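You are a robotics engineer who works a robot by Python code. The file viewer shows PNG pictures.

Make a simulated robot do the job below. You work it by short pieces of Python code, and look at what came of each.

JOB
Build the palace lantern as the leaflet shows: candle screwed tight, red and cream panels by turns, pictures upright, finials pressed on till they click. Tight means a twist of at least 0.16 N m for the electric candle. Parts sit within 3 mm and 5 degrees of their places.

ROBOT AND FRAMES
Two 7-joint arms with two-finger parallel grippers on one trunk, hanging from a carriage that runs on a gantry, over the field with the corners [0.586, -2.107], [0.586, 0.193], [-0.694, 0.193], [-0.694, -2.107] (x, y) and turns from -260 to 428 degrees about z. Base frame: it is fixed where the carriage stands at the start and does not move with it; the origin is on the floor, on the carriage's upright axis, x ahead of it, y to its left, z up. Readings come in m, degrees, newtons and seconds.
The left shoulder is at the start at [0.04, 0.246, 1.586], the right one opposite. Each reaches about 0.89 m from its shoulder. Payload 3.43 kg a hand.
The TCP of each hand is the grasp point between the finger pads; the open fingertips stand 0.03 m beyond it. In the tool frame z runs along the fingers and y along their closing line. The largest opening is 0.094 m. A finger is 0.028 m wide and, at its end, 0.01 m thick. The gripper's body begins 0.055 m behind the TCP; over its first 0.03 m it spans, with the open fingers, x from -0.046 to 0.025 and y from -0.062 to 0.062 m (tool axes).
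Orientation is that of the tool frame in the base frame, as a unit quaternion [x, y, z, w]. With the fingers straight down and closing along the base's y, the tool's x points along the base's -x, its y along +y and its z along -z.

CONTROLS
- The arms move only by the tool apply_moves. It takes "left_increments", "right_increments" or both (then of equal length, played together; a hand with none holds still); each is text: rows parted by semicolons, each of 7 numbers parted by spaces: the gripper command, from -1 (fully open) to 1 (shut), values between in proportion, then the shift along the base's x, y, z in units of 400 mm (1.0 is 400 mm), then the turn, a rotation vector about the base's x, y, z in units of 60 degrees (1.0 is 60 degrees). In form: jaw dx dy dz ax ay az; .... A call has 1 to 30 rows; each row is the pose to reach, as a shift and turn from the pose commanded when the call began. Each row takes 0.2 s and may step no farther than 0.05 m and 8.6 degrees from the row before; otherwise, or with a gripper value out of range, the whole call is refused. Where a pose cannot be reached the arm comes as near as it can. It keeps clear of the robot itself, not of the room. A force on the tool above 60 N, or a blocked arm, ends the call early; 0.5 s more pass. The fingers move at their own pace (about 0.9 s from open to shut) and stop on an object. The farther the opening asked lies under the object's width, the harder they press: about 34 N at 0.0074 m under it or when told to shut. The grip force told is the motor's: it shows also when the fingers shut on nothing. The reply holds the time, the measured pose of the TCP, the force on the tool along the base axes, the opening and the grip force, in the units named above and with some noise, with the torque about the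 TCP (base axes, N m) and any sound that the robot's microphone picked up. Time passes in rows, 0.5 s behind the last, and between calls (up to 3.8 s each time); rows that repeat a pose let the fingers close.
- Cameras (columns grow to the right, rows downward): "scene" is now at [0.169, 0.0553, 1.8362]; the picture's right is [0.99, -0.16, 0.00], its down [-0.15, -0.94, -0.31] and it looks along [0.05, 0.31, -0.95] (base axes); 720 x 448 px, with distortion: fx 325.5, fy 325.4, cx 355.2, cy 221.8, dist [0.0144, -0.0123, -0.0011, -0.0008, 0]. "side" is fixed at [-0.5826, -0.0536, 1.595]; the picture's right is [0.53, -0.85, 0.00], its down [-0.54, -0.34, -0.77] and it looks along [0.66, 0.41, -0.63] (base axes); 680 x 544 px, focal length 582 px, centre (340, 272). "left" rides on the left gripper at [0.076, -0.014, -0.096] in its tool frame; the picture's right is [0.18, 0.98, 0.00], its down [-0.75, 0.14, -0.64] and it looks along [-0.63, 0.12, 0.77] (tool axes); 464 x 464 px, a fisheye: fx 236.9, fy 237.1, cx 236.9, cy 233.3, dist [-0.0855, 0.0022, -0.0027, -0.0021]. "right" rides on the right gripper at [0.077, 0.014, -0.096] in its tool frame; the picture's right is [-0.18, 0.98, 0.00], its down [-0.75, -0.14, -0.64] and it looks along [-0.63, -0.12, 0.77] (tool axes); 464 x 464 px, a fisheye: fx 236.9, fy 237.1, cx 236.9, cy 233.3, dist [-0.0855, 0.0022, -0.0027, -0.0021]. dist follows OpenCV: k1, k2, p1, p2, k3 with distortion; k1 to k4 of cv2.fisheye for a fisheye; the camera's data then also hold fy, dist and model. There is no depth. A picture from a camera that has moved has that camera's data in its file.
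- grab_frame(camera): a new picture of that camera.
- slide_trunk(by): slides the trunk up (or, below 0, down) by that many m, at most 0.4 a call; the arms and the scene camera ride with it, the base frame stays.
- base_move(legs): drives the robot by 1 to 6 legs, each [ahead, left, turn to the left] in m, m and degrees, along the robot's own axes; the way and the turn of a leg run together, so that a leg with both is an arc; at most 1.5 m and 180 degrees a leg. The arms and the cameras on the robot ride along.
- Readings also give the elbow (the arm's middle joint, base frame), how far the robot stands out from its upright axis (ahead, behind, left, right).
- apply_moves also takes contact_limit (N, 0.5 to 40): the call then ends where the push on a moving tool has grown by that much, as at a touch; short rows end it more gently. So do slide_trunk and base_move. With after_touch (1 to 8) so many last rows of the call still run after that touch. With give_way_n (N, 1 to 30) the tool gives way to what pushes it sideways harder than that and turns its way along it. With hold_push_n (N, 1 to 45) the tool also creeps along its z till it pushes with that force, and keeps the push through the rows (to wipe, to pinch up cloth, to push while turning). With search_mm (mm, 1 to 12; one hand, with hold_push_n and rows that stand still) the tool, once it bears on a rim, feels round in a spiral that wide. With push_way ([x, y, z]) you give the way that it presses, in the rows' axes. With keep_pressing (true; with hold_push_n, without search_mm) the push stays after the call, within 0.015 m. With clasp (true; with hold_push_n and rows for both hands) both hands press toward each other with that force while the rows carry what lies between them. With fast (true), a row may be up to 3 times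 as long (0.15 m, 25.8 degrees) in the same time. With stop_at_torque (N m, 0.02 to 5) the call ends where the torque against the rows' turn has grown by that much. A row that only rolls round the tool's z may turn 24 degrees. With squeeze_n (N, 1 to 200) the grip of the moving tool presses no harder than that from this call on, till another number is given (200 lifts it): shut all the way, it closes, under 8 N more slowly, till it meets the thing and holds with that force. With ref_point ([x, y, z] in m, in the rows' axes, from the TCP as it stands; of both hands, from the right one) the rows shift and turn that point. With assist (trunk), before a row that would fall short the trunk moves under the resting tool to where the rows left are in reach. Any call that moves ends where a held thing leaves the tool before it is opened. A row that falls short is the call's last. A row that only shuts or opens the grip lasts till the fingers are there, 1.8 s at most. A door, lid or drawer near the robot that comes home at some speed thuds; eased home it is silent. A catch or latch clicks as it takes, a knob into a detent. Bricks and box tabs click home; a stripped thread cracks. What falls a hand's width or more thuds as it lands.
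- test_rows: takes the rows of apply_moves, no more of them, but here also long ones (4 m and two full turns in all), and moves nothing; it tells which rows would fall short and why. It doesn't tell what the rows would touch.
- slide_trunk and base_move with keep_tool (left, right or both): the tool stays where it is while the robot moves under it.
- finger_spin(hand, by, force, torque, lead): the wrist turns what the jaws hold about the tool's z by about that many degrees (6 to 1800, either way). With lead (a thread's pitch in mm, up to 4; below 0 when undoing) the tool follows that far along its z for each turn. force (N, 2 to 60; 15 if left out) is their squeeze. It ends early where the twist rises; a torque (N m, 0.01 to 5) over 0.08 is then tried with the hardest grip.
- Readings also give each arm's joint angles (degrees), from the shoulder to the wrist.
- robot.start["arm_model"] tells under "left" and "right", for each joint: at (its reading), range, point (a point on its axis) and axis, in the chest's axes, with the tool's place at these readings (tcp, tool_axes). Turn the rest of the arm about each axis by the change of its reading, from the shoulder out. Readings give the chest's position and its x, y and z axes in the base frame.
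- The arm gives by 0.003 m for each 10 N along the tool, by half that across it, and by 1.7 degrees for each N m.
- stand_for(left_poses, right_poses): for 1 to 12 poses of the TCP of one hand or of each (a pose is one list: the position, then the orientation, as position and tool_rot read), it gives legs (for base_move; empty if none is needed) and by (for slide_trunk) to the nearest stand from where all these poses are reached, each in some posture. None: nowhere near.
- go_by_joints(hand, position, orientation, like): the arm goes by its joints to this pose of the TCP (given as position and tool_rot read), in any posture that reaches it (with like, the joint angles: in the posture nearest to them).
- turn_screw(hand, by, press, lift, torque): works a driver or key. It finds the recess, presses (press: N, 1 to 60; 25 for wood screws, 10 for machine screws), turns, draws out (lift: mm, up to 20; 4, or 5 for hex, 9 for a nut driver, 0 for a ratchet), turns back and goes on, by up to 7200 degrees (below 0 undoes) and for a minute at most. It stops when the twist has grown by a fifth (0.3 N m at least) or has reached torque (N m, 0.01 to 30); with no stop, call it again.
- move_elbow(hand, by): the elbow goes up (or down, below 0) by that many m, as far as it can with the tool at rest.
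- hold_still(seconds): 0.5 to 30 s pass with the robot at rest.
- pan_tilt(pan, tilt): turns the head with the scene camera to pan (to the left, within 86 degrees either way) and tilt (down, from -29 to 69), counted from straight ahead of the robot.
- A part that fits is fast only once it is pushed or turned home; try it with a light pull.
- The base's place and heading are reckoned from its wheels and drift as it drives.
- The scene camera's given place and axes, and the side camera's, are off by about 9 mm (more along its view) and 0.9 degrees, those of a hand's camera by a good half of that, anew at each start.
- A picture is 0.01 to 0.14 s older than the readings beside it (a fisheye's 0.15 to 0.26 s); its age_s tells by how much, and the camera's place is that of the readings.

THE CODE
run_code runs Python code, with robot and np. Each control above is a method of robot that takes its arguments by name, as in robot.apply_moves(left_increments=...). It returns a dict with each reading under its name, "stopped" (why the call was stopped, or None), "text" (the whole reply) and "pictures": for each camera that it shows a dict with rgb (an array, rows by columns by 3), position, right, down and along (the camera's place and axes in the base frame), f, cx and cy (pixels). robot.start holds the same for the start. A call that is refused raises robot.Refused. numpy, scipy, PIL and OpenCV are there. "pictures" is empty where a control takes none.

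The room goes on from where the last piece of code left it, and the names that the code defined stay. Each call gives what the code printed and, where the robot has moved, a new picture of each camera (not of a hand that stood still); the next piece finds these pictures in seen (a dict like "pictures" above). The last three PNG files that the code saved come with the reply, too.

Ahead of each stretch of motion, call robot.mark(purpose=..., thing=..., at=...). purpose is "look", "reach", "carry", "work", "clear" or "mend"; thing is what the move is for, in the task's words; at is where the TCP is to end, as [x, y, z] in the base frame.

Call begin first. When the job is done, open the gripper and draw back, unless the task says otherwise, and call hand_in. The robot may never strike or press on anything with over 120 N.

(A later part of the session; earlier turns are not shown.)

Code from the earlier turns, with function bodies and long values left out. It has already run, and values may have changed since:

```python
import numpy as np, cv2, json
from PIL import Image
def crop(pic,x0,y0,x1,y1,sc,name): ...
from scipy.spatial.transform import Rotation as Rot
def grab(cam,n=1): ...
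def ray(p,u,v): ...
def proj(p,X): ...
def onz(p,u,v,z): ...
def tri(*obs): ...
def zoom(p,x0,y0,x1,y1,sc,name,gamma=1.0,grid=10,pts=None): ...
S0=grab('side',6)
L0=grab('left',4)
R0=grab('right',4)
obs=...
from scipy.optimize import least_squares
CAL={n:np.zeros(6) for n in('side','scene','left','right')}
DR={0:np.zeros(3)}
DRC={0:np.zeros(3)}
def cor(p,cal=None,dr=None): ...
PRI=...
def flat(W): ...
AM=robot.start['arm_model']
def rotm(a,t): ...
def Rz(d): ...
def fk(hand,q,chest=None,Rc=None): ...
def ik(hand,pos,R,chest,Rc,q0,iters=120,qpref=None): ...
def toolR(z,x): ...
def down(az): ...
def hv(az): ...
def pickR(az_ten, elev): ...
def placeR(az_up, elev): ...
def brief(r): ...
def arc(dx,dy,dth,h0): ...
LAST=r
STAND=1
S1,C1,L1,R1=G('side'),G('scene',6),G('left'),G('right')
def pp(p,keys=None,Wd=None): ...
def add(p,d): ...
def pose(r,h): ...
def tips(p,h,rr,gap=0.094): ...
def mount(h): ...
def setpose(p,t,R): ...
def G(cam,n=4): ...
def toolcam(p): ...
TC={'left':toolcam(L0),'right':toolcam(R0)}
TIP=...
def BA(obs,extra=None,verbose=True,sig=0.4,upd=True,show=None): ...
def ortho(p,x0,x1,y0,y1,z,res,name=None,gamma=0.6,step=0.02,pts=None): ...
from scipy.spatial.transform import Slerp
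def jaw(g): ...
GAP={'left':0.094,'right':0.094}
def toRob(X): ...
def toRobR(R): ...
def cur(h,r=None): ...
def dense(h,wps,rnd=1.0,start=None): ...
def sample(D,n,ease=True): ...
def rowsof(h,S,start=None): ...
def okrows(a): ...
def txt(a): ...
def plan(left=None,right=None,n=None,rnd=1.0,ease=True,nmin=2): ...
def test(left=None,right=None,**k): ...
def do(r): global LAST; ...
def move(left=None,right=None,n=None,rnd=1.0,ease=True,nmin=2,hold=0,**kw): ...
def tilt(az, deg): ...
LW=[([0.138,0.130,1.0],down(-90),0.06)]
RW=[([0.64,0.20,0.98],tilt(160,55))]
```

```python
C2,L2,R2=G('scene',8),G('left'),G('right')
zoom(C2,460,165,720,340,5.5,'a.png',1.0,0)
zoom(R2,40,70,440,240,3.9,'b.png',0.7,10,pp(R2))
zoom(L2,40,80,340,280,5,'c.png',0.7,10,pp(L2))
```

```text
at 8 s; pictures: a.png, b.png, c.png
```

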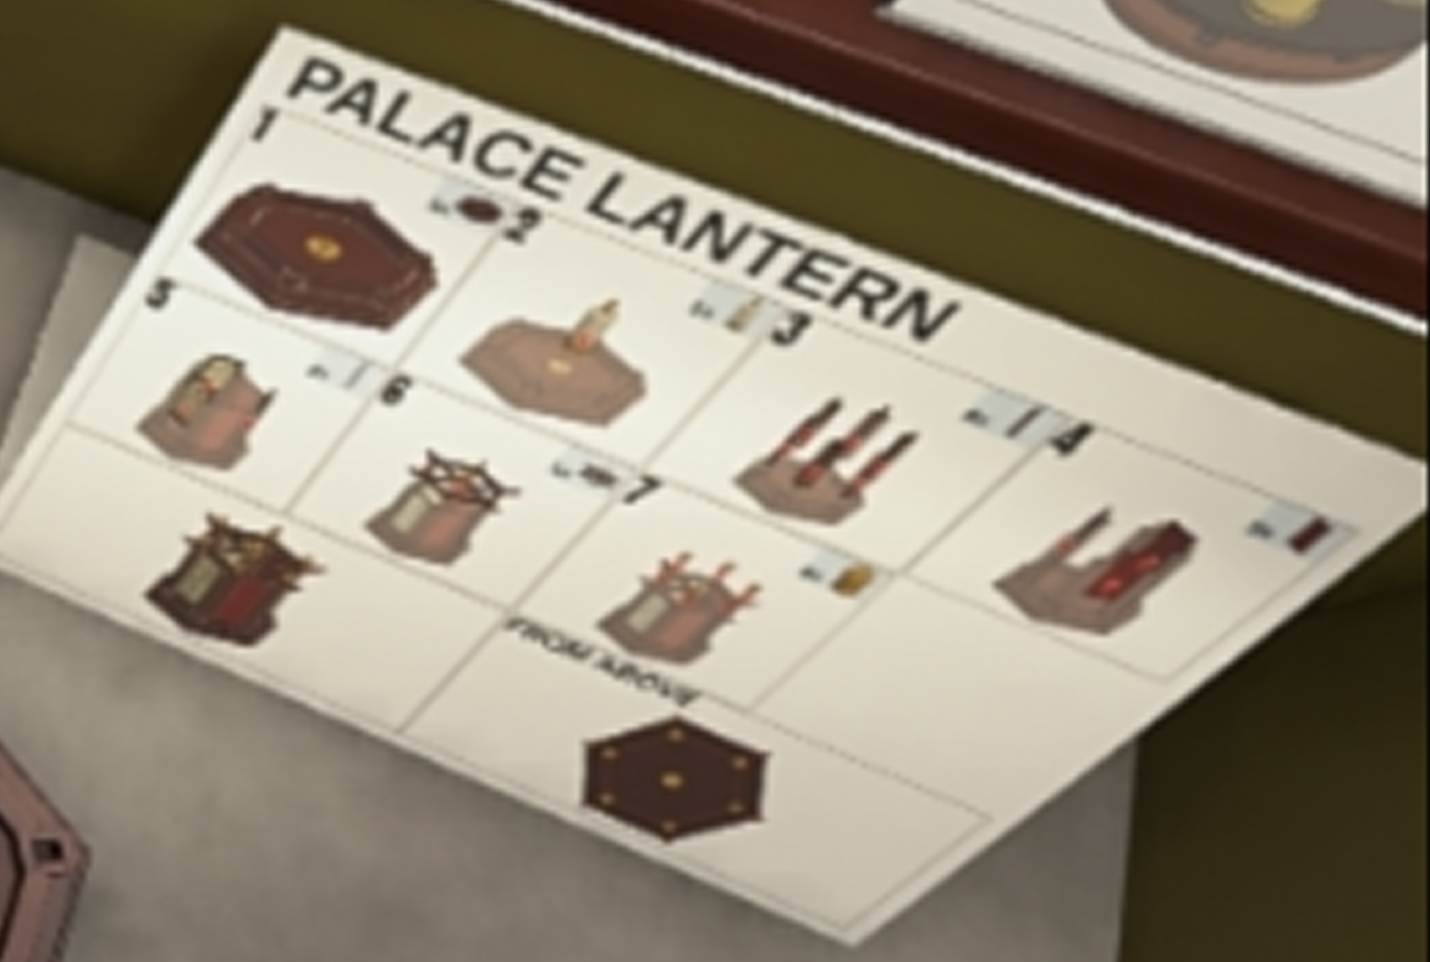

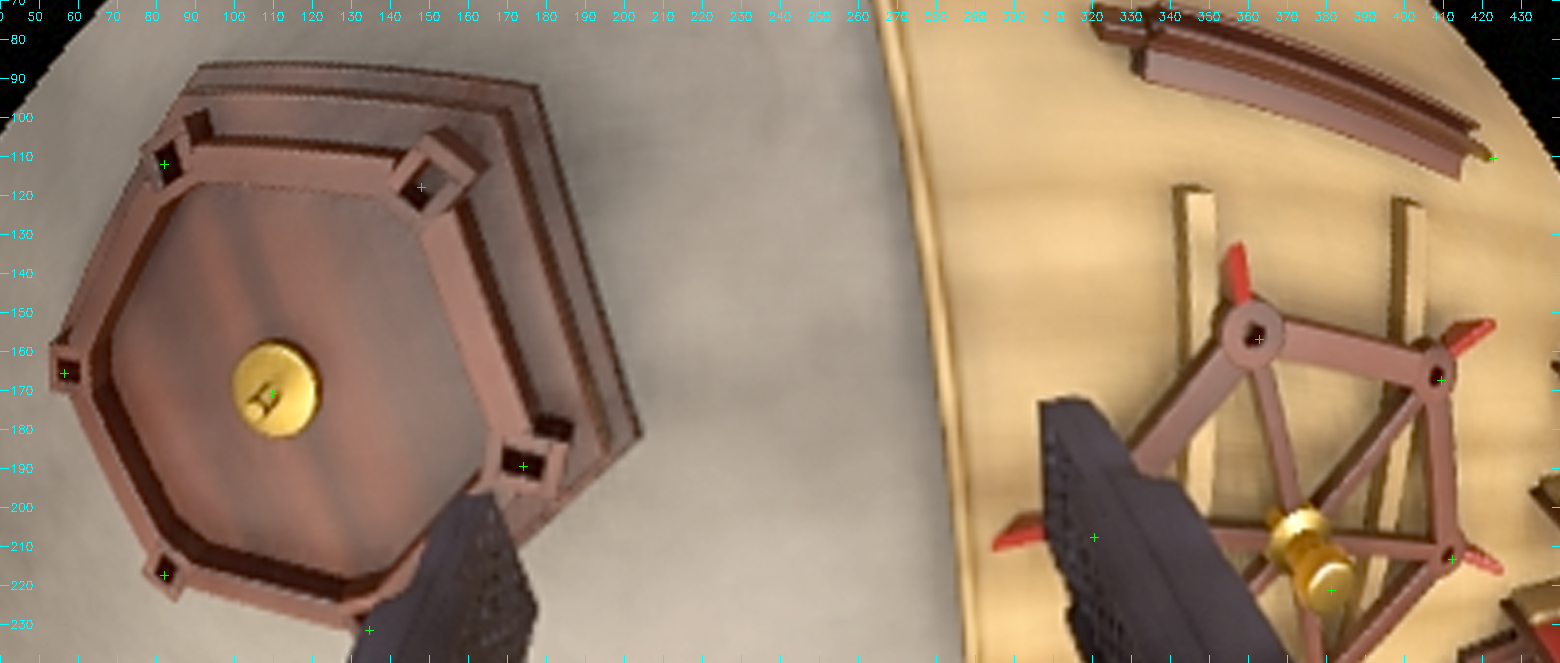

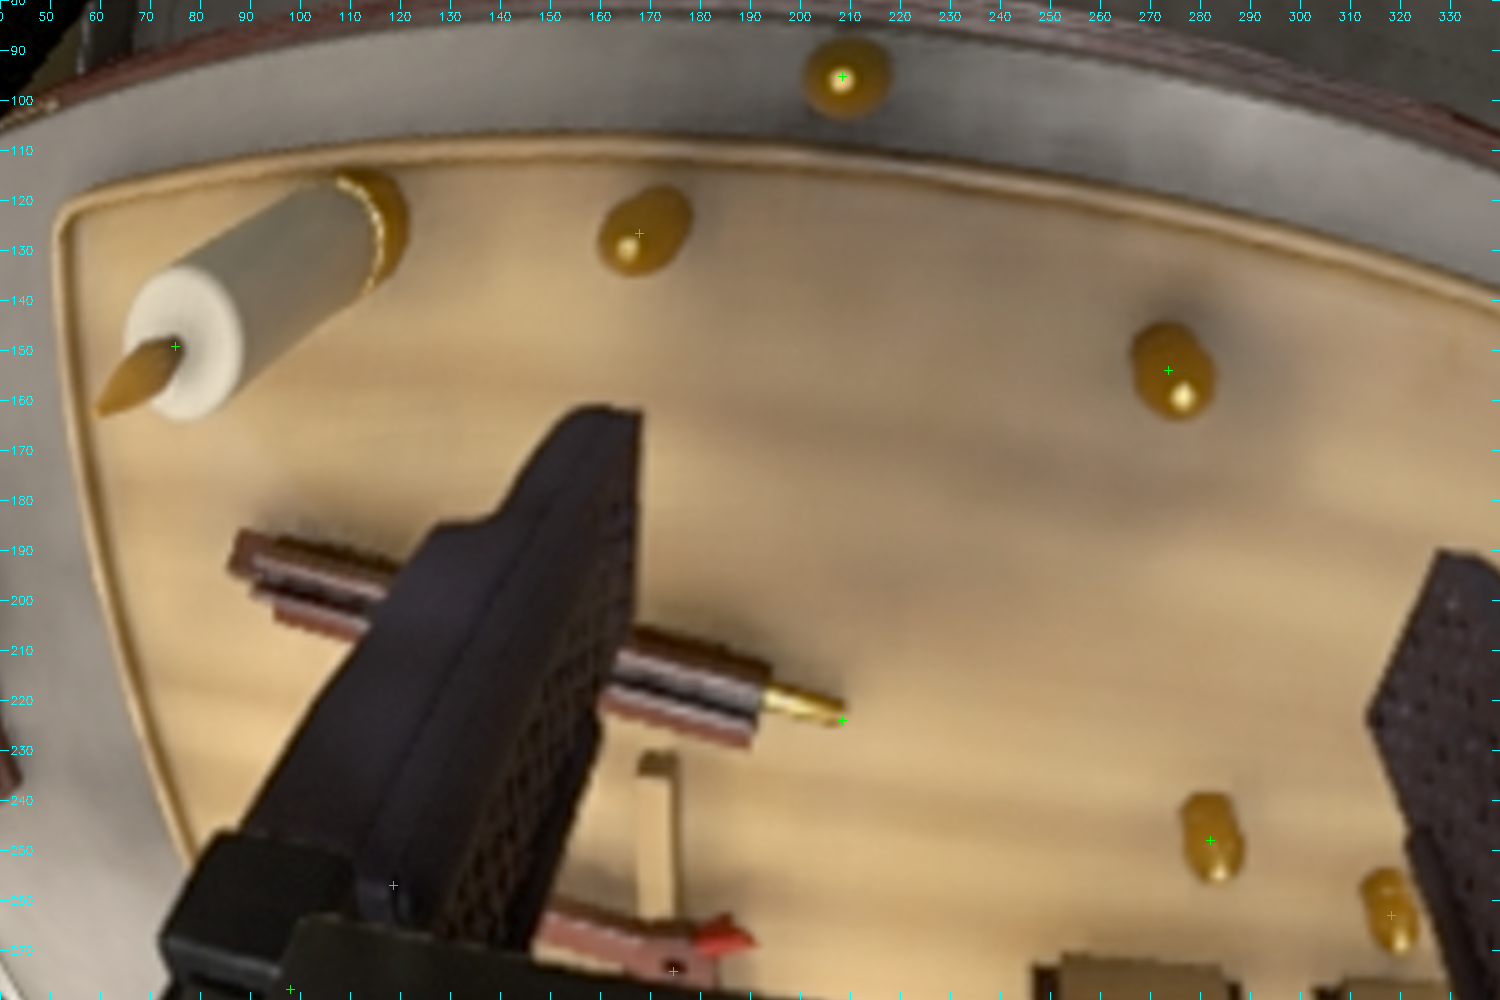

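```python
add(R2,{'B':(82.3,216.7),'C':(57.2,165),'D':(82.9,111.5),'E':(149.6,116.8),'F':(174.2,189),'ctr':(111,169.5),'cr1':(361.6,155.7),'cr3':(408.6,166.3),'cr6':(411.3,212.5),'knob':(381.3,220.3)})
add(L2,{'fin1':(169,126),'fin2':(209.4,95.3),'f6':(274.6,154),'f3':(282.3,247.4),'f4':(318,262),'ctop':(76.7,148.6),'post5tip':(209,222.7)})
W=BA(obs,flat,show=['ctr','ctop','A','D'])
def vcam(h,t,R):
    p=dict(TC[h]); p['stand']=0; return setpose(p,np.array(t,float),R)
Robs=rotm([0,1,0],np.radians(22))@down(-90); tobs=np.array([0.61,0.31,0.97])
print(proj(cor(vcam('right',tobs,Robs)),[W[k] for k in 'ABCDEF']+[W['ctr']]).round())
LW=[([W['ctop'][0],W['ctop'][1],1.0],down(-90),0.06)]
RW=[([0.55,0.31,1.01],),(tobs,Robs)]
test(LW,RW);
```

```text
side [-1.1853  4.3415  3.9261] [0.2166 0.0813 0.3434]
scene [ 2.6575 12.2017  6.8186] [-0.7913  0.3328 -0.7071]
left [-6.2333 -0.4839 11.5003] [-0.4119 -0.0666  0.2901]
right [-0.9666 -0.027  -9.1973] [-0.135   0.1522  0.2535]
drift 1 [ 2.3324 -2.1537] 0.0821791670005767
left [[-0.2, -0.6], [-0.3, -0.4], [-1.0, 2.3]]
right [[-0.1, -1.0], [1.1, 1.0], [0.2, -0.9], [-0.1, 0.3]]
ctr [0.4303 0.2663 0.8829] [0.4, 0.4, 0.3, 0.2, 0.2, 0.9]
ctop [0.14   0.1305 0.9273] [0.6, 0.7, 0.3, 0.2, 0.3, 0.4, 0.4]
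A [0.4302 0.3522 0.8928] [0.3, 0.5, 0.2, 0.2, 0.3]
D [0.4322 0.1809 0.8929] [0.6, 0.1, 0.2, 0.3, 0.5]
[[354. 168.]
 [306. 148.]
 [295.  66.]
 [340.  37.]
 [381.  74.]
 [385. 130.]
 [346. 100.]]
rows 10 right hand would fall short: row 6, 7, 8, 9, 10 (row 6: the arm would meet the robot's body; short by 0.044 m and 0.0 degrees; another posture of the arm reaches the last pose; with assist the robot looks for a place from which the rows are in reach)
at 8 s; pictures: scene, side
```

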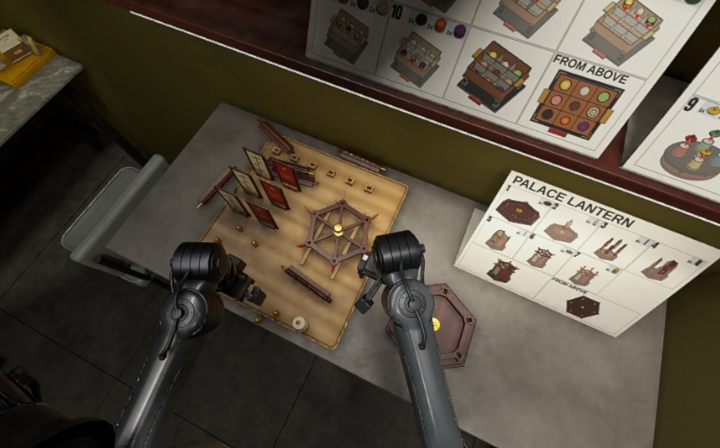

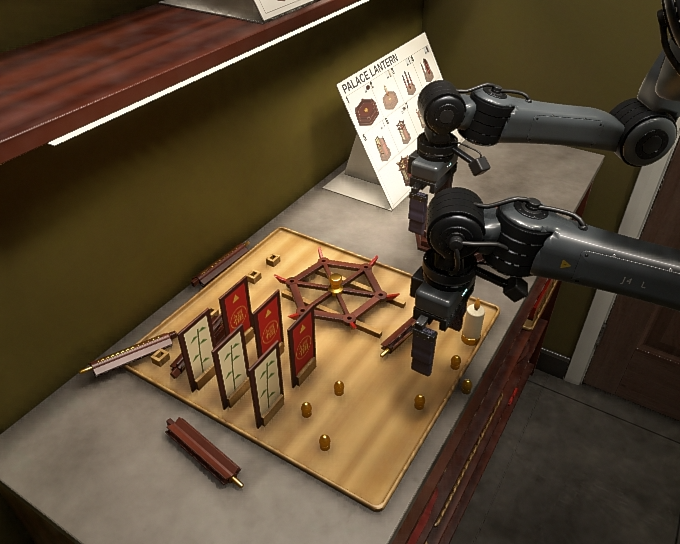

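```python
for nm,RW in {'a':[([0.55,0.31,1.01],)],'b':[([0.61,0.31,1.01],)],'c':[([0.61,0.35,1.05],Robs)],'d':[(tobs,Robs)],'e':[([0.63,0.25,0.98],rotm([0,1,0],np.radians(30))@down(-70))],
 'f':[([0.45,0.29,1.02],rotm([0,1,0],np.radians(30))@down(-90)),(tobs,Robs)],'g':[([0.61,0.31,1.01],rotm([0,1,0],np.radians(22))@down(-120))]}.items():
    print(nm,end=' '); test(None,RW)
test(LW,None);
```

```text
a rows 7 right hand would fall short: row 6, 7 (row 6: the arm would meet the robot's body; short by 0.033 m and 0.0 degrees; another posture of the arm reaches the last pose; with assist the robot looks for a place from which the rows are in reach)
b rows 9 right hand would fall short: row 6, 7, 8, 9 (row 6: the arm would meet the robot's body; short by 0.022 m and 0.0 degrees; another posture of the arm reaches the last pose; with assist the robot looks for a place from which the rows are in reach)
c rows 9 right hand would fall short: row 4, 5, 6, 7, 8, 9 (row 4: the arm would meet the robot's body; short by 0.033 m and 2.0 degrees; another posture of the arm reaches the last pose; with assist the robot looks for a place from which the rows are in reach)
d rows 9 right hand would fall short: row 5, 6, 7, 8, 9 (row 5: the arm would meet the robot's body; short by 0.041 m and 3.0 degrees; another posture of the arm reaches the last pose; with assist the robot looks for a place from which the rows are in reach)
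e rows 9 right hand would fall short: row 4, 5, 6, 7, 8, 9 (row 4: the arm would meet the robot's body; short by 0.009 m and 1.0 degrees; another posture of the arm reaches the last pose; with assist the robot looks for a place from which the rows are in reach)
f rows 9 right hand would fall short: row 3, 4, 5, 6, 7, 8, 9 (row 3: the arm would meet the robot's body; short by 0.031 m and 6.0 degrees; another posture of the arm reaches the last pose; with assist the robot looks for a place from which the rows are in reach)
g rows 9 right hand would fall short: row 5, 6, 7, 8, 9 (row 5: the arm would meet the robot's body; short by 0.022 m and 2.0 degrees; another posture of the arm reaches the last pose; with assist the robot looks for a place from which the rows are in reach)
rows 4 every row is in reach
at 8 s; pictures: scene, side
```

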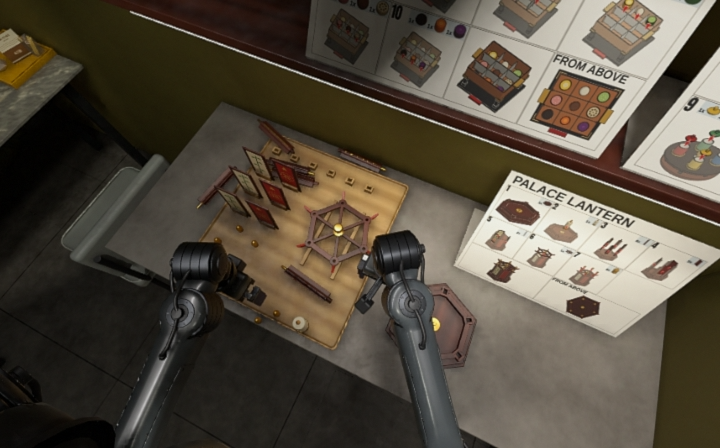

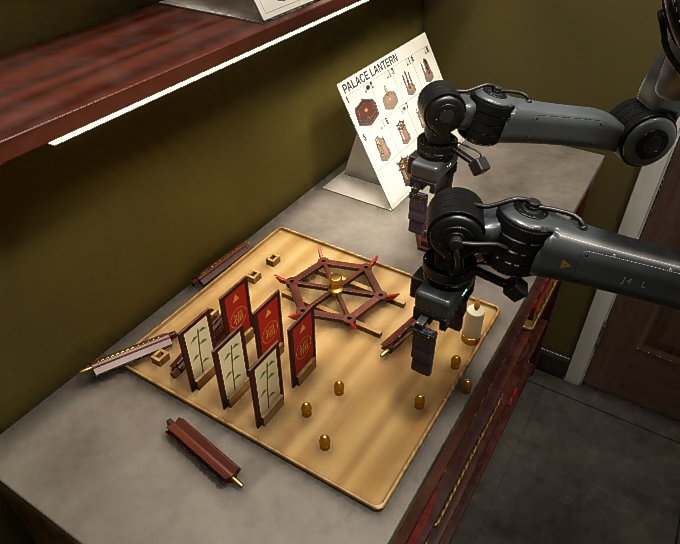

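```python
def chest(r=None):
    r=r or LAST; c=np.array(r['chest position']); Rc=np.array(r['chest axes']).T
    d=DR[STAND]; cc=DRC[STAND]; Z=Rz(np.degrees(d[2])); return Z@(c-cc)+cc+np.array([d[0],d[1],0]),Z@Rc
def qnow(h): return np.array(LAST[h+'_joint angles'])
def jpath(h,q0,q1,n=8):
    for a in np.linspace(0,1,n):
        p,R,pts,_=fk(h,q0+(q1-q0)*a,*chest()); print(p.round(3),'z',R[:,2].round(2),'elbow',pts[3].round(2))
q,e,pts=ik('right',tobs,Robs,*chest(),[10,25,-20,90,0,-90,20],60); print(q.round(),e)
jpath('right',qnow('right'),q)
```

```text
[  11.  -18.   39.   96.  -10. -108.  -26.] 0.00012101348046557716
[0.283 0.286 1.007] z [ 0.  0. -1.] elbow [0.5  0.   1.14]
[0.326 0.324 1.017] z [-0.05 -0.01 -1.  ] elbow [0.49 0.01 1.14]
[0.375 0.351 1.022] z [-0.1  -0.01 -0.99] elbow [0.49 0.01 1.14]
[0.427 0.367 1.022] z [-0.15 -0.02 -0.99] elbow [0.49 0.02 1.14]
[0.479 0.37  1.016] z [-0.21 -0.02 -0.98] elbow [0.48 0.02 1.14]
[0.528 0.361 1.005] z [-0.26 -0.02 -0.96] elbow [0.48 0.02 1.14]
[0.573 0.341 0.989] z [-0.32 -0.01 -0.95] elbow [0.47 0.02 1.15]
[0.61 0.31 0.97] z [-0.37  0.   -0.93] elbow [0.47 0.02 1.15]
at 8 s; pictures: none, as the robot has not moved
```

```python
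def ikfix(hand,pos,R,ch,Rc,q0,j=None,iters=40):
    rg=np.array(AM[hand]['range']); lo=rg[:,0]+1; hi=rg[:,1]-1; q=np.clip(np.array(q0,float),lo,hi)
    w=np.ones(7)
    if j is not None: w[j]=0
    for it in range(iters):
        p,Rt,pts,ax=fk(hand,q,ch,Rc)
        e=np.r_[pos-p,0.25*Rot.from_matrix(R@Rt.T).as_rotvec()]
        if np.linalg.norm(e)<2e-4: break
        J=np.r_[np.cross(ax,p-pts).T,0.25*ax.T]*w
        dq=np.degrees(J.T@np.linalg.solve(J@J.T+1e-4*np.eye(6),e)); dq*=min(1,20/max(np.abs(dq).max(),1e-9))
        q=np.clip(q+dq,lo,hi)
    return q,np.linalg.norm(e),pts
def family(hand,pos,R,ch=None,Rc=None,show=True,j2s=(-10,0,10,20,30,45,60,80)):
    if ch is None: ch,Rc=chest()
    out=[]; sg=1
    for j2 in j2s:
        for j3,j5,j7 in((-40,0,0),(20,50,0),(20,-50,0),(-60,50,90),(-60,-50,-90),(0,0,140),(0,0,-140)):
            q,e,pts=ikfix(hand,np.array(pos,float),R,ch,Rc,[15,j2,j3,85,j5,-70,j7],1,25)
            if e<1e-3 and not any(np.abs(q-o[0]).max()<3 for o in out):
                out.append((q,pts))
                if show: print(q.round(),'elbow',pts[3].round(2),'chestfr',(Rc.T@(pts[3]-ch)).round(2))
    return out
family('right',tobs,Robs); print(); family('right',tobs,down(-90)); print(); family('right',[0.64,0.20,0.98],tilt(160,55));
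```

```text
[   7.  -10.   24.   96.   27. -109.  -49.] elbow [0.5  0.   1.14] chestfr [ 0.11 -0.2  -0.33]
[   7.    0.   10.   91.   60. -114.  -69.] elbow [0.56 0.   1.13] chestfr [ 0.11 -0.25 -0.33]
[ 19.  45. -26.  86. -81. -20. 100.] elbow [0.78 0.04 1.24] chestfr [ 0.15 -0.48 -0.23]
[ 56.  60. -88.  92. -52.   2. 116.] elbow [0.83 0.09 1.36] chestfr [ 0.2  -0.52 -0.11]

[   6.  -10.   28.   98.  -56. -104.   27.] elbow [ 0.51 -0.01  1.13] chestfr [ 0.1  -0.2  -0.33]
[  -1.    0.    8.  102.    1. -100.  -10.] elbow [ 0.55 -0.05  1.13] chestfr [ 0.06 -0.25 -0.34]
[   2.   10.  -10.   98.   51. -103.  -41.] elbow [ 0.6  -0.03  1.13] chestfr [ 0.08 -0.3  -0.33]

[ -26.   60.   -6.   98.  -47.   23. -168.] elbow [ 0.84 -0.12  1.3 ] chestfr [-0.01 -0.54 -0.17]
[  50.   80. -113.  101.    2.   30. -143.] elbow [ 0.88 -0.01  1.4 ] chestfr [ 0.1  -0.57 -0.06]
at 8 s; pictures: none, as the robot has not moved
```

```python
Robs=rotm([0,1,0],np.radians(12))@down(-90); tobs=np.array([0.615,0.305,0.985])
print(proj(cor(vcam('right',tobs,Robs)),[W[k] for k in 'ABCDEF']+[W['ctr']]).round())
o=family('right',tobs,Robs,j2s=(2,))
def gbj(h,pos,R,like=None):
    kw={} if like is None else {'like':[float(x) for x in like]}
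    return do(robot.go_by_joints(hand=h,position=[float(x) for x in toRob(pos)],orientation=[float(x) for x in Rot.from_matrix(toRobR(R)).as_quat()],**kw))
jpath('right',qnow('right'),o[0][0],6)
robot.mark(purpose='clear',thing='lantern base',at=tobs.tolist())
gbj('right',tobs,Robs,o[0][0])
robot.mark(purpose='reach',thing='electric candle',at=[0.14,0.13,0.922])
move([([W['ctop'][0],W['ctop'][1],1.0],down(-90),0.06)],nmin=6)
```

```text
[[372. 174.]
 [324. 150.]
 [315.  71.]
 [363.  44.]
 [405.  84.]
 [407. 140.]
 [368. 107.]]
[   2.    2.    5.  100.   46. -109.  -51.] elbow [ 0.57 -0.02  1.13] chestfr [ 0.09 -0.26 -0.34]
[0.283 0.286 1.007] z [ 0.  0. -1.] elbow [0.5  0.   1.14]
[0.346 0.308 0.999] z [-0.03 -0.05 -1.  ] elbow [ 0.51 -0.    1.13]
[0.412 0.321 0.993] z [-0.08 -0.08 -0.99] elbow [ 0.52 -0.01  1.13]
[0.481 0.325 0.987] z [-0.13 -0.08 -0.99] elbow [ 0.54 -0.01  1.13]
[0.549 0.319 0.985] z [-0.18 -0.05 -0.98] elbow [ 0.55 -0.02  1.13]
[0.615 0.305 0.985] z [-0.21 -0.   -0.98] elbow [ 0.57 -0.02  1.13]
t 10.2 stopped: None
  left [-0.0066, 0.1405, 0.9967] [-0.702, 0.712, 0.0, 0.0] F [-0.4, 0.0, 0.7] T [-0.02, -0.01, 0.01] gap 0.094 grip 0.0 q [-31.9, -3.0, 9.2, 130.7, 15.0, -99.0, -24.3]
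  right [0.6134, 0.3061, 0.9839] [0.703, -0.703, -0.073, 0.074] F [-0.3, -0.4, -0.1] T [-0.01, 0.0, 0.01] gap 0.094 grip 0.0 q [2.2, 1.0, 6.2, 99.9, 43.2, -108.5, -49.0]
  robot x, y, heading: [0.3005, -0.1035, 89.1] | chest position: [0.3012, -0.1037, 1.4654]
t 12.2 stopped: None
  left [0.1375, 0.1312, 0.9992] [-0.705, 0.709, 0.0, -0.001] F [-0.3, 0.6, 0.4] T [-0.04, -0.01, -0.03] gap 0.0654 grip 0.0 q [-28.3, 15.7, -23.6, 131.1, 9.0, -99.3, 19.6]
  right [0.6134, 0.3064, 0.984] [0.703, -0.703, -0.073, 0.074] F [-0.6, 0.3, 0.1] T [0.02, 0.02, 0.0] gap 0.094 grip 0.0 q [2.2, 1.0, 6.1, 99.9, 43.1, -108.5, -48.8]
  left joints allow a turn about the tool's z of: [210.0, -170.0] | robot x, y, heading: [0.3005, -0.1035, 89.1] | chest position: [0.3012, -0.1037, 1.4654]
at 12 s; pictures: scene, right, left, side
```

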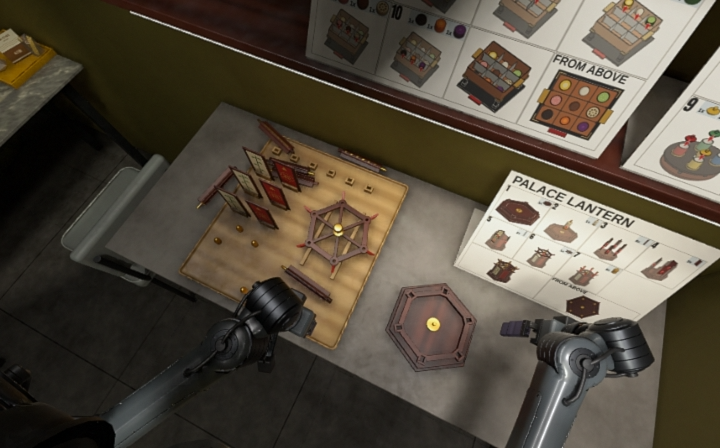

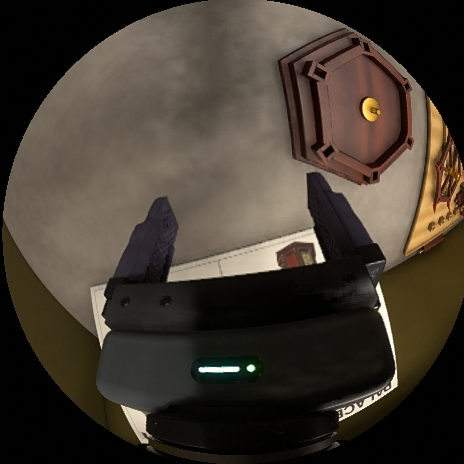

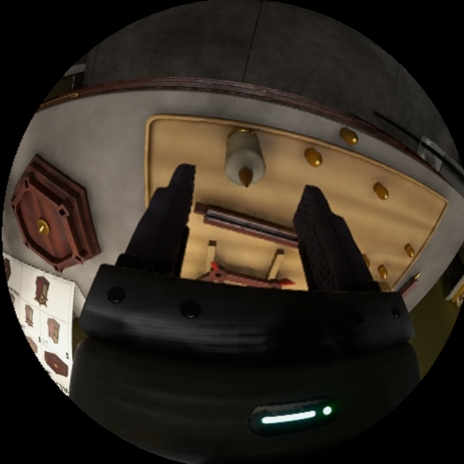

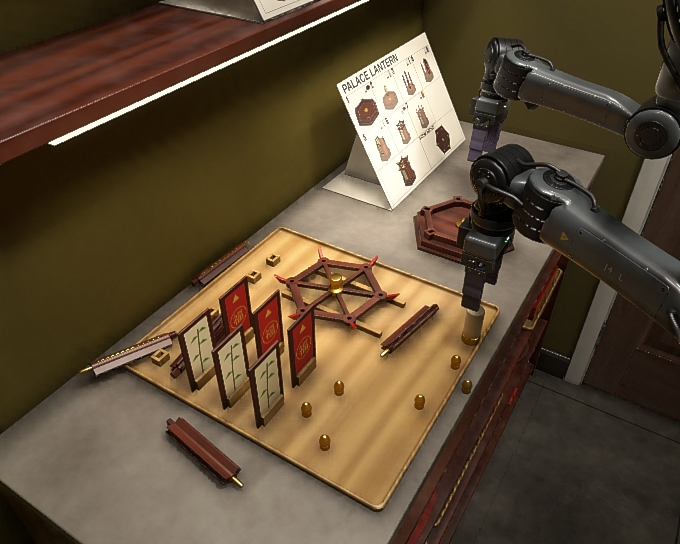

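```python
C3,L3,R3=G('scene',6),G('left'),G('right')
def circ(c,r,z=None,n=16): return [[c[0]+r*np.cos(a),c[1]+r*np.sin(a),c[2] if z is None else z] for a in np.arange(n)*2*np.pi/n]
zoom(L3,170,105,400,260,6.5,'a.png',0.6,10,np.r_[pp(L3),proj(cor(L3),circ(W['ctop'],.014))])
zoom(R3,270,20,430,195,7,'b.png',0.6,10,pp(R3))
zoom(C3,280,170,490,380,6,'c.png',0.6,10,pp(C3))
```

```text
at 12 s; pictures: a.png, b.png, c.png
```

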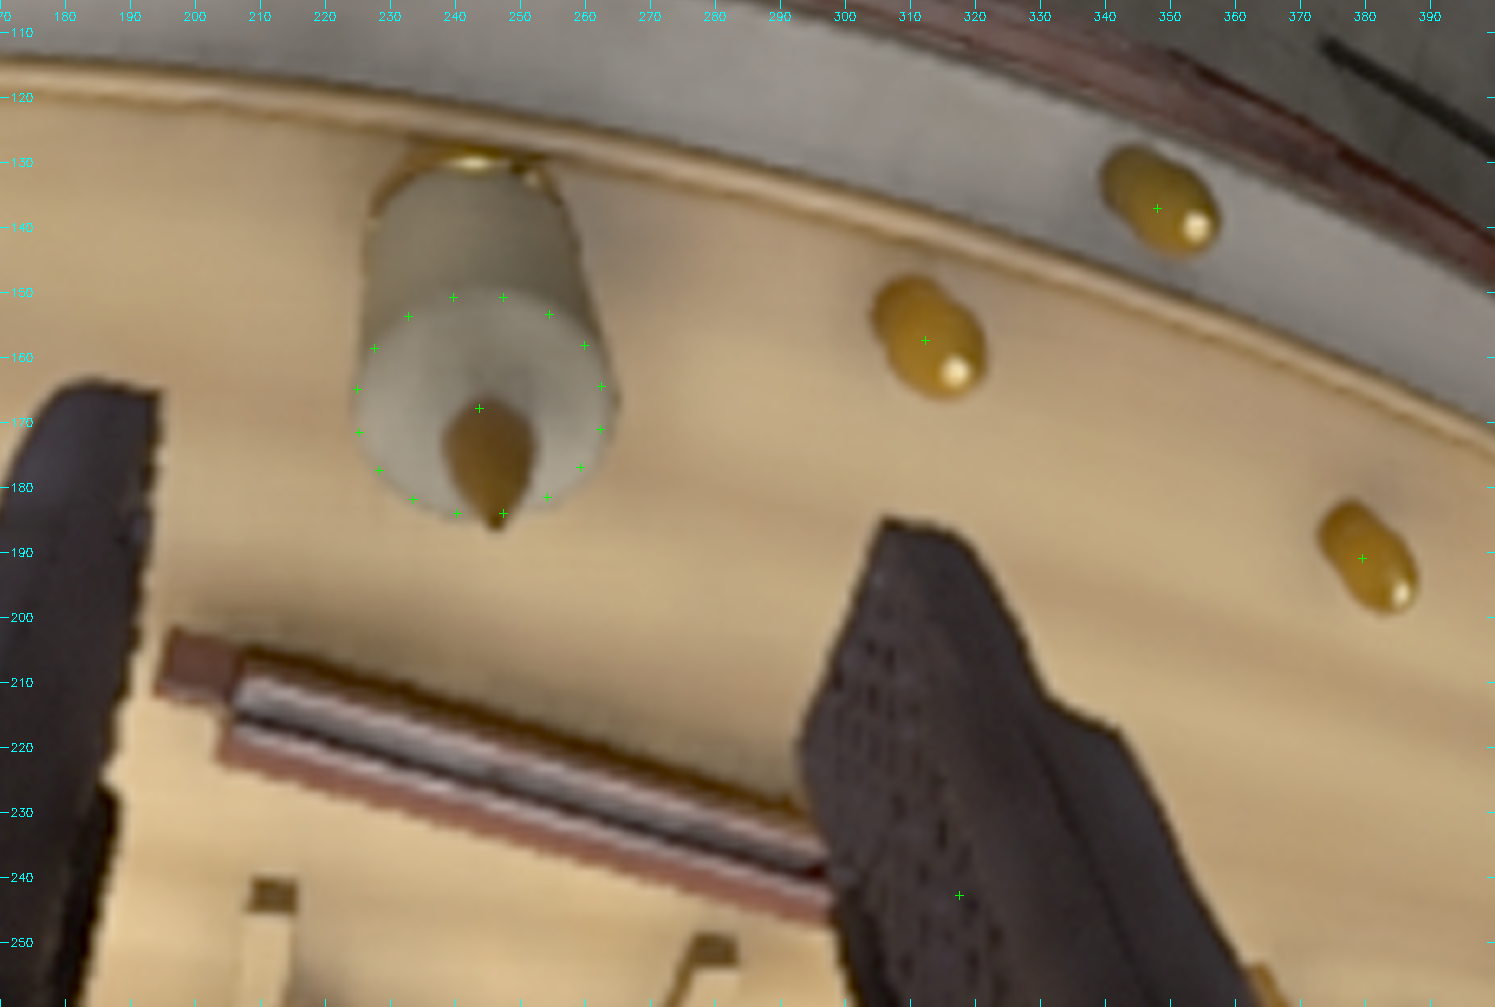

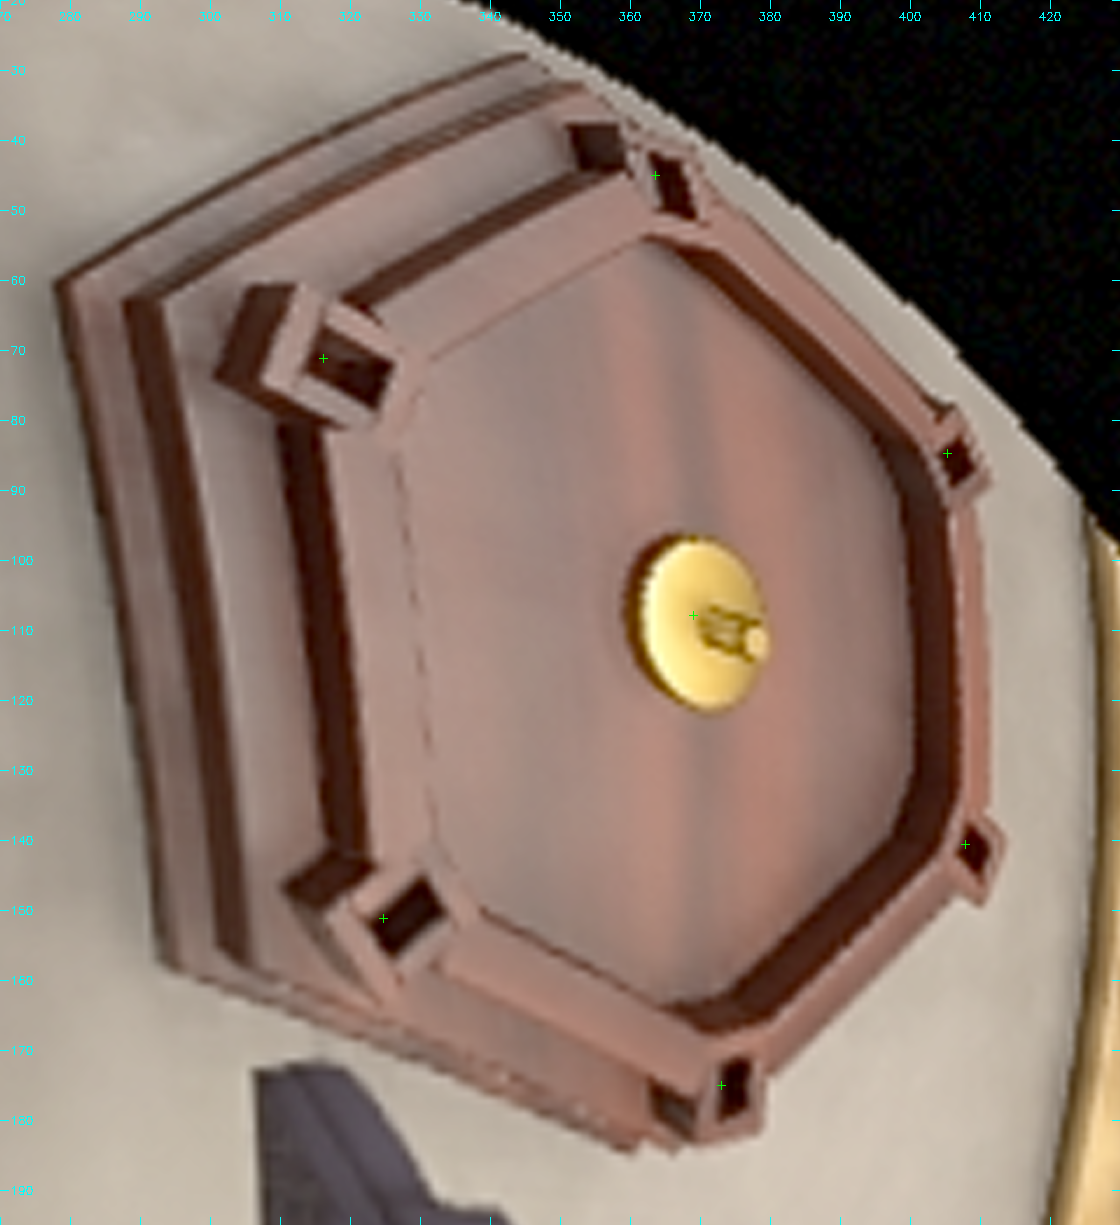

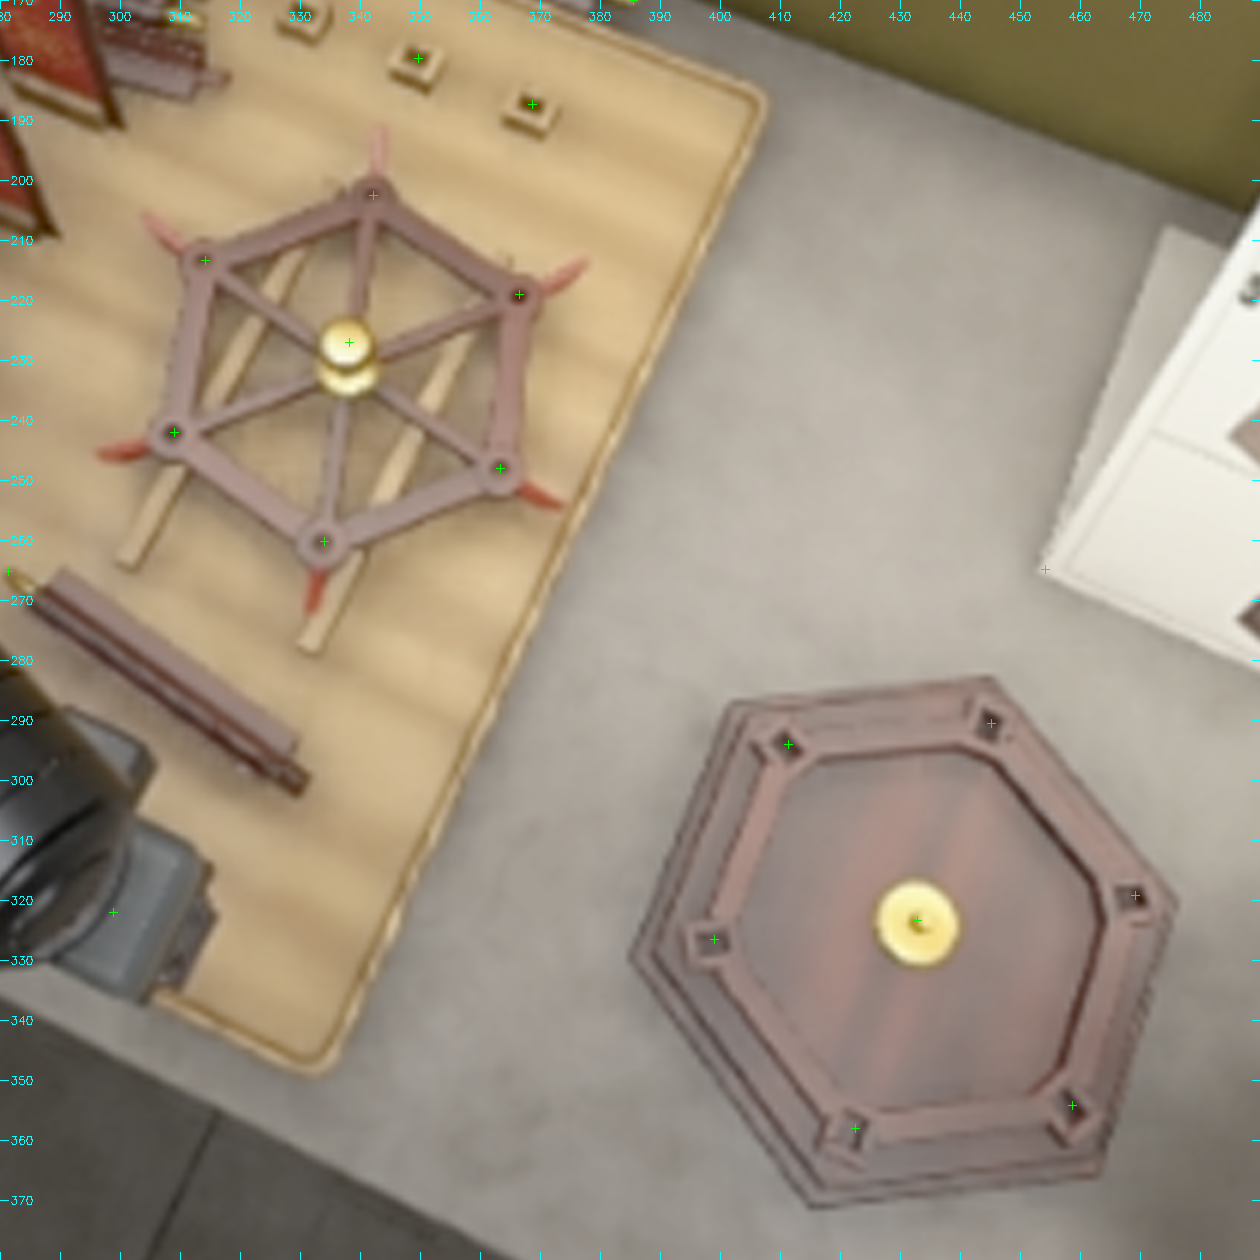

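```python
add(R3,{'A':(375,175.4),'B':(328,150.8),'C':(319.6,72.2),'D':(366,46.4),'E':(406.8,85.8),'F':(409.3,141.2),'ctr':(370.4,109),'stud':(378,111.3)})
add(R2,{'stud':(105.3,174.8)})
add(L3,{'ctop':(244.7,167.3),'fin1':(313,156.9),'fin2':(348.5,135.8),'f6':(380.4,190.7)})
add(C3,{'A':(445,290.5),'B':(468.3,319.5),'C':(458.3,354.7),'D':(421.7,358.5),'E':(398.3,326.8),'F':(411,294.3),'ctr':(432.8,323.8),'cr1':(333.7,260.3),'cr2':(363.2,248),'cr3':(308.8,242),'cr4':(366.3,219),'cr5':(342.2,202.3),'cr6':(314,213.3),'knob':(337.7,226.8),'hold1':(368.3,187.4),'hold2':(349.3,179.6)})
TIP['left']+=[((.014,-.03,.03),(194.7,165.5)),((.014,.03,.03),(306.3,184.7))][:0]
def flat(W):
    r=[]
    for g in (list('ABCDEF'),['cr%d'%i for i in range(1,7)]):
        z=np.array([W[k][2] for k in g]); r+=list((z-z.mean())/0.0003)
        P=np.array([W[k] for k in (g if g[0]=='A' else ['cr1','cr3','cr6','cr5','cr4','cr2'])]); c=P.mean(0)
        zc=((P[:,0]-c[0])+1j*(P[:,1]-c[1]))*np.exp(1j*np.arange(6)*np.pi/3); d=zc-zc.mean(); r+=list(d.real/0.0003)+list(d.imag/0.0003)
        if g[0]=='A': r+=list((W['ctr'][:2]-c[:2])/0.0003)+list((W['stud'][:2]-c[:2])/0.0003)
    return r
W=BA(obs,flat)
print([np.linalg.norm(W[k][:2]-W['ctr'][:2]).round(4) for k in 'ABCDEF'])
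```

```text
side [-0.2567  5.2471  7.117 ] [0.2992 0.0786 0.3085]
scene [ 4.401  11.8153  9.8176] [-0.8507  0.1961 -0.7918]
left [-6.2107 -0.1955 11.1457] [-0.3742 -0.1258  0.2172]
right [-1.2235  0.1477 -9.5233] [-0.0493  0.2803  0.1927]
drift 1 [ 2.0624 -1.9901] 0.022416958453784393
left [[0.3, -0.9], [-0.2, -0.5], [-1.0, 2.1]]
right [[-0.1, -0.9], [1.0, 1.0], [-0.0, -0.6], [-0.4, 0.5]]
A [0.4284 0.3512 0.8951] [0.3, 0.5, 0.2, 0.1, 0.4, 0.3, 0.2]
B [0.5027 0.3095 0.8952] [0.5, 0.3, 0.1, 0.6, 0.7, 0.2, 0.3, 0.3]
C [0.5038 0.2243 0.8953] [0.6, 0.5, 0.2, 0.3, 0.4, 0.5, 0.6, 0.5]
D [0.4305 0.1809 0.8951] [0.6, 0.2, 0.3, 0.6, 0.3, 0.6, 0.4]
E [0.356  0.2227 0.8949] [0.6, 0.1, 0.5, 1.0, 0.2, 0.2, 0.9, 0.4, 0.4]
F [0.3551 0.3076 0.8951] [0.5, 0.6, 0.4, 0.5, 0.3, 0.2, 0.5, 0.3, 0.2]
ctr [0.4293 0.2661 0.8844] [0.5, 0.5, 0.1, 0.3, 0.2, 1.0, 0.6, 0.3]
cr1 [0.14   0.3078 0.8822] [0.3, 0.1, 0.4, 0.1, 0.3, 1.2, 0.0]
cr2 [0.1963 0.3713 0.8824] [0.4, 0.2, 0.1, 0.5, 0.0]
cr3 [0.0568 0.325  0.8823] [0.4, 0.0, 0.2, 0.0, 0.4, 0.5, 0.9, 0.1]
cr4 [0.1696 0.452  0.8824] [0.2, 0.2, 0.2, 0.1]
cr5 [0.0864 0.4693 0.8825] [0.2, 0.2, 0.4, 0.3]
cr6 [0.03   0.4058 0.8825] [0.1, 0.4, 0.0, 0.5, 0.6, 0.7, 0.1]
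post5tip [0.0175 0.2399 0.8698] [0.2, 0.2, 0.3, 0.7, 0.7, 0.4]
post1tip [0.1539 0.6272 0.8715] [0.2, 0.5, 0.6, 0.6]
post1ten [-0.0074  0.6333  0.8709] [0.3, 0.0]
fin1 [0.0679 0.1285 0.8719] [0.8, 0.1, 0.2, 0.1, 0.6, 0.3, 0.6]
fin2 [0.034  0.0949 0.8672] [0.8, 0.1, 0.2, 0.7, 0.5, 1.0]
hold1 [0.1333 0.548  0.8778] [0.0, 0.3, 0.3, 0.1]
hold2 [0.0721 0.5483 0.8769] [0.2, 0.2, 0.1, 0.1, 0.1]
card [0.048  0.4555 1.3585] [0.3, 0.0]
leafBL [0.4354 0.4396 0.8558] [0.3, 0.1]
f3 [-0.0777  0.2628  0.8709] [0.0, 0.4, 0.4, 0.1, 0.1]
f4 [-0.1389  0.2831  0.8709] [0.0, 0.6, 0.3, 0.1, 0.4]
ctop [0.1399 0.1304 0.9286] [0.7, 0.4, 0.5, 0.2, 0.4, 0.5, 0.6, 0.7]
knob [0.1138 0.3886 0.9067] [0.1, 0.2, 0.5, 0.5, 0.6, 0.3]
f6 [-0.0362  0.1436  0.871 ] [0.7, 0.3, 0.3, 0.4]
f5 [-0.1732  0.2278  0.8705] [0.0, 0.1]
stud [0.4294 0.2659 0.898 ] [0.4, 0.7]
[np.float64(0.0852), np.float64(0.0853), np.float64(0.0854), np.float64(0.0852), np.float64(0.0852), np.float64(0.085)]
at 12 s; pictures: none, as the robot has not moved
```

```python
def grip(h,g,n=1,**kw):
    r=robot.apply_moves(**{h+'_increments':txt(np.array([[jaw(g),0,0,0,0,0,0]]*n))},**kw); GAP[h]=g; return do(r)
c=W['ctop']
move([([c[0],c[1],0.922],down(-90),0.05)],nmin=5)
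grip('left',0.0,squeeze_n=20)
m=W['stud']
test([([c[0],c[1],0.99],),([m[0]-0.02,m[1]-0.01,0.99],down(-110)),([m[0],m[1],0.972],down(-110))]);
```

```text
t 13.6 stopped: None
  left [0.1386, 0.1329, 0.9248] [0.709, -0.706, 0.001, -0.002] F [-0.2, -0.4, 0.8] T [-0.01, 0.01, -0.02] gap 0.0505 grip 0.2 q [-29.1, 11.9, -21.5, 118.8, 9.2, -87.4, 16.3]
  right [0.6134, 0.3064, 0.984] [0.703, -0.703, -0.072, 0.073] F [0.5, -0.2, -0.6] T [0.01, 0.01, -0.02] gap 0.094 grip 0.1 q [2.2, 1.0, 6.1, 99.9, 43.1, -108.5, -48.8]
  left joints allow a turn about the tool's z of: [250.0, -210.0] | robot x, y, heading: [0.3005, -0.1035, 89.1] | chest position: [0.3012, -0.1037, 1.4654]
t 15.0 stopped: None
  left [0.1384, 0.1328, 0.9249] [0.709, -0.706, 0.0, -0.003] F [0.5, 0.1, -0.2] T [-0.03, -0.02, 0.02] gap 0.0291 grip 19.9 q [-29.1, 12.0, -21.5, 118.8, 9.2, -87.3, 16.4]
  right [0.6133, 0.3064, 0.984] [0.703, -0.703, -0.073, 0.074] F [-0.9, -0.1, 0.8] T [-0.02, 0.0, 0.02] gap 0.094 grip 0.1 q [2.2, 1.0, 6.1, 99.9, 43.1, -108.5, -48.8]
  left joints allow a turn about the tool's z of: [250.0, -210.0] | robot x, y, heading: [0.3005, -0.1035, 89.1] | chest position: [0.3012, -0.1037, 1.4654]
rows 10 left hand would fall short: row 9, 10 (row 9: the arm would meet the robot's body; short by 0.025 m and 1.0 degrees; another posture of the arm reaches the last pose; with assist the robot looks for a place from which the rows are in reach)
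at 15 s; pictures: scene, left, side
```

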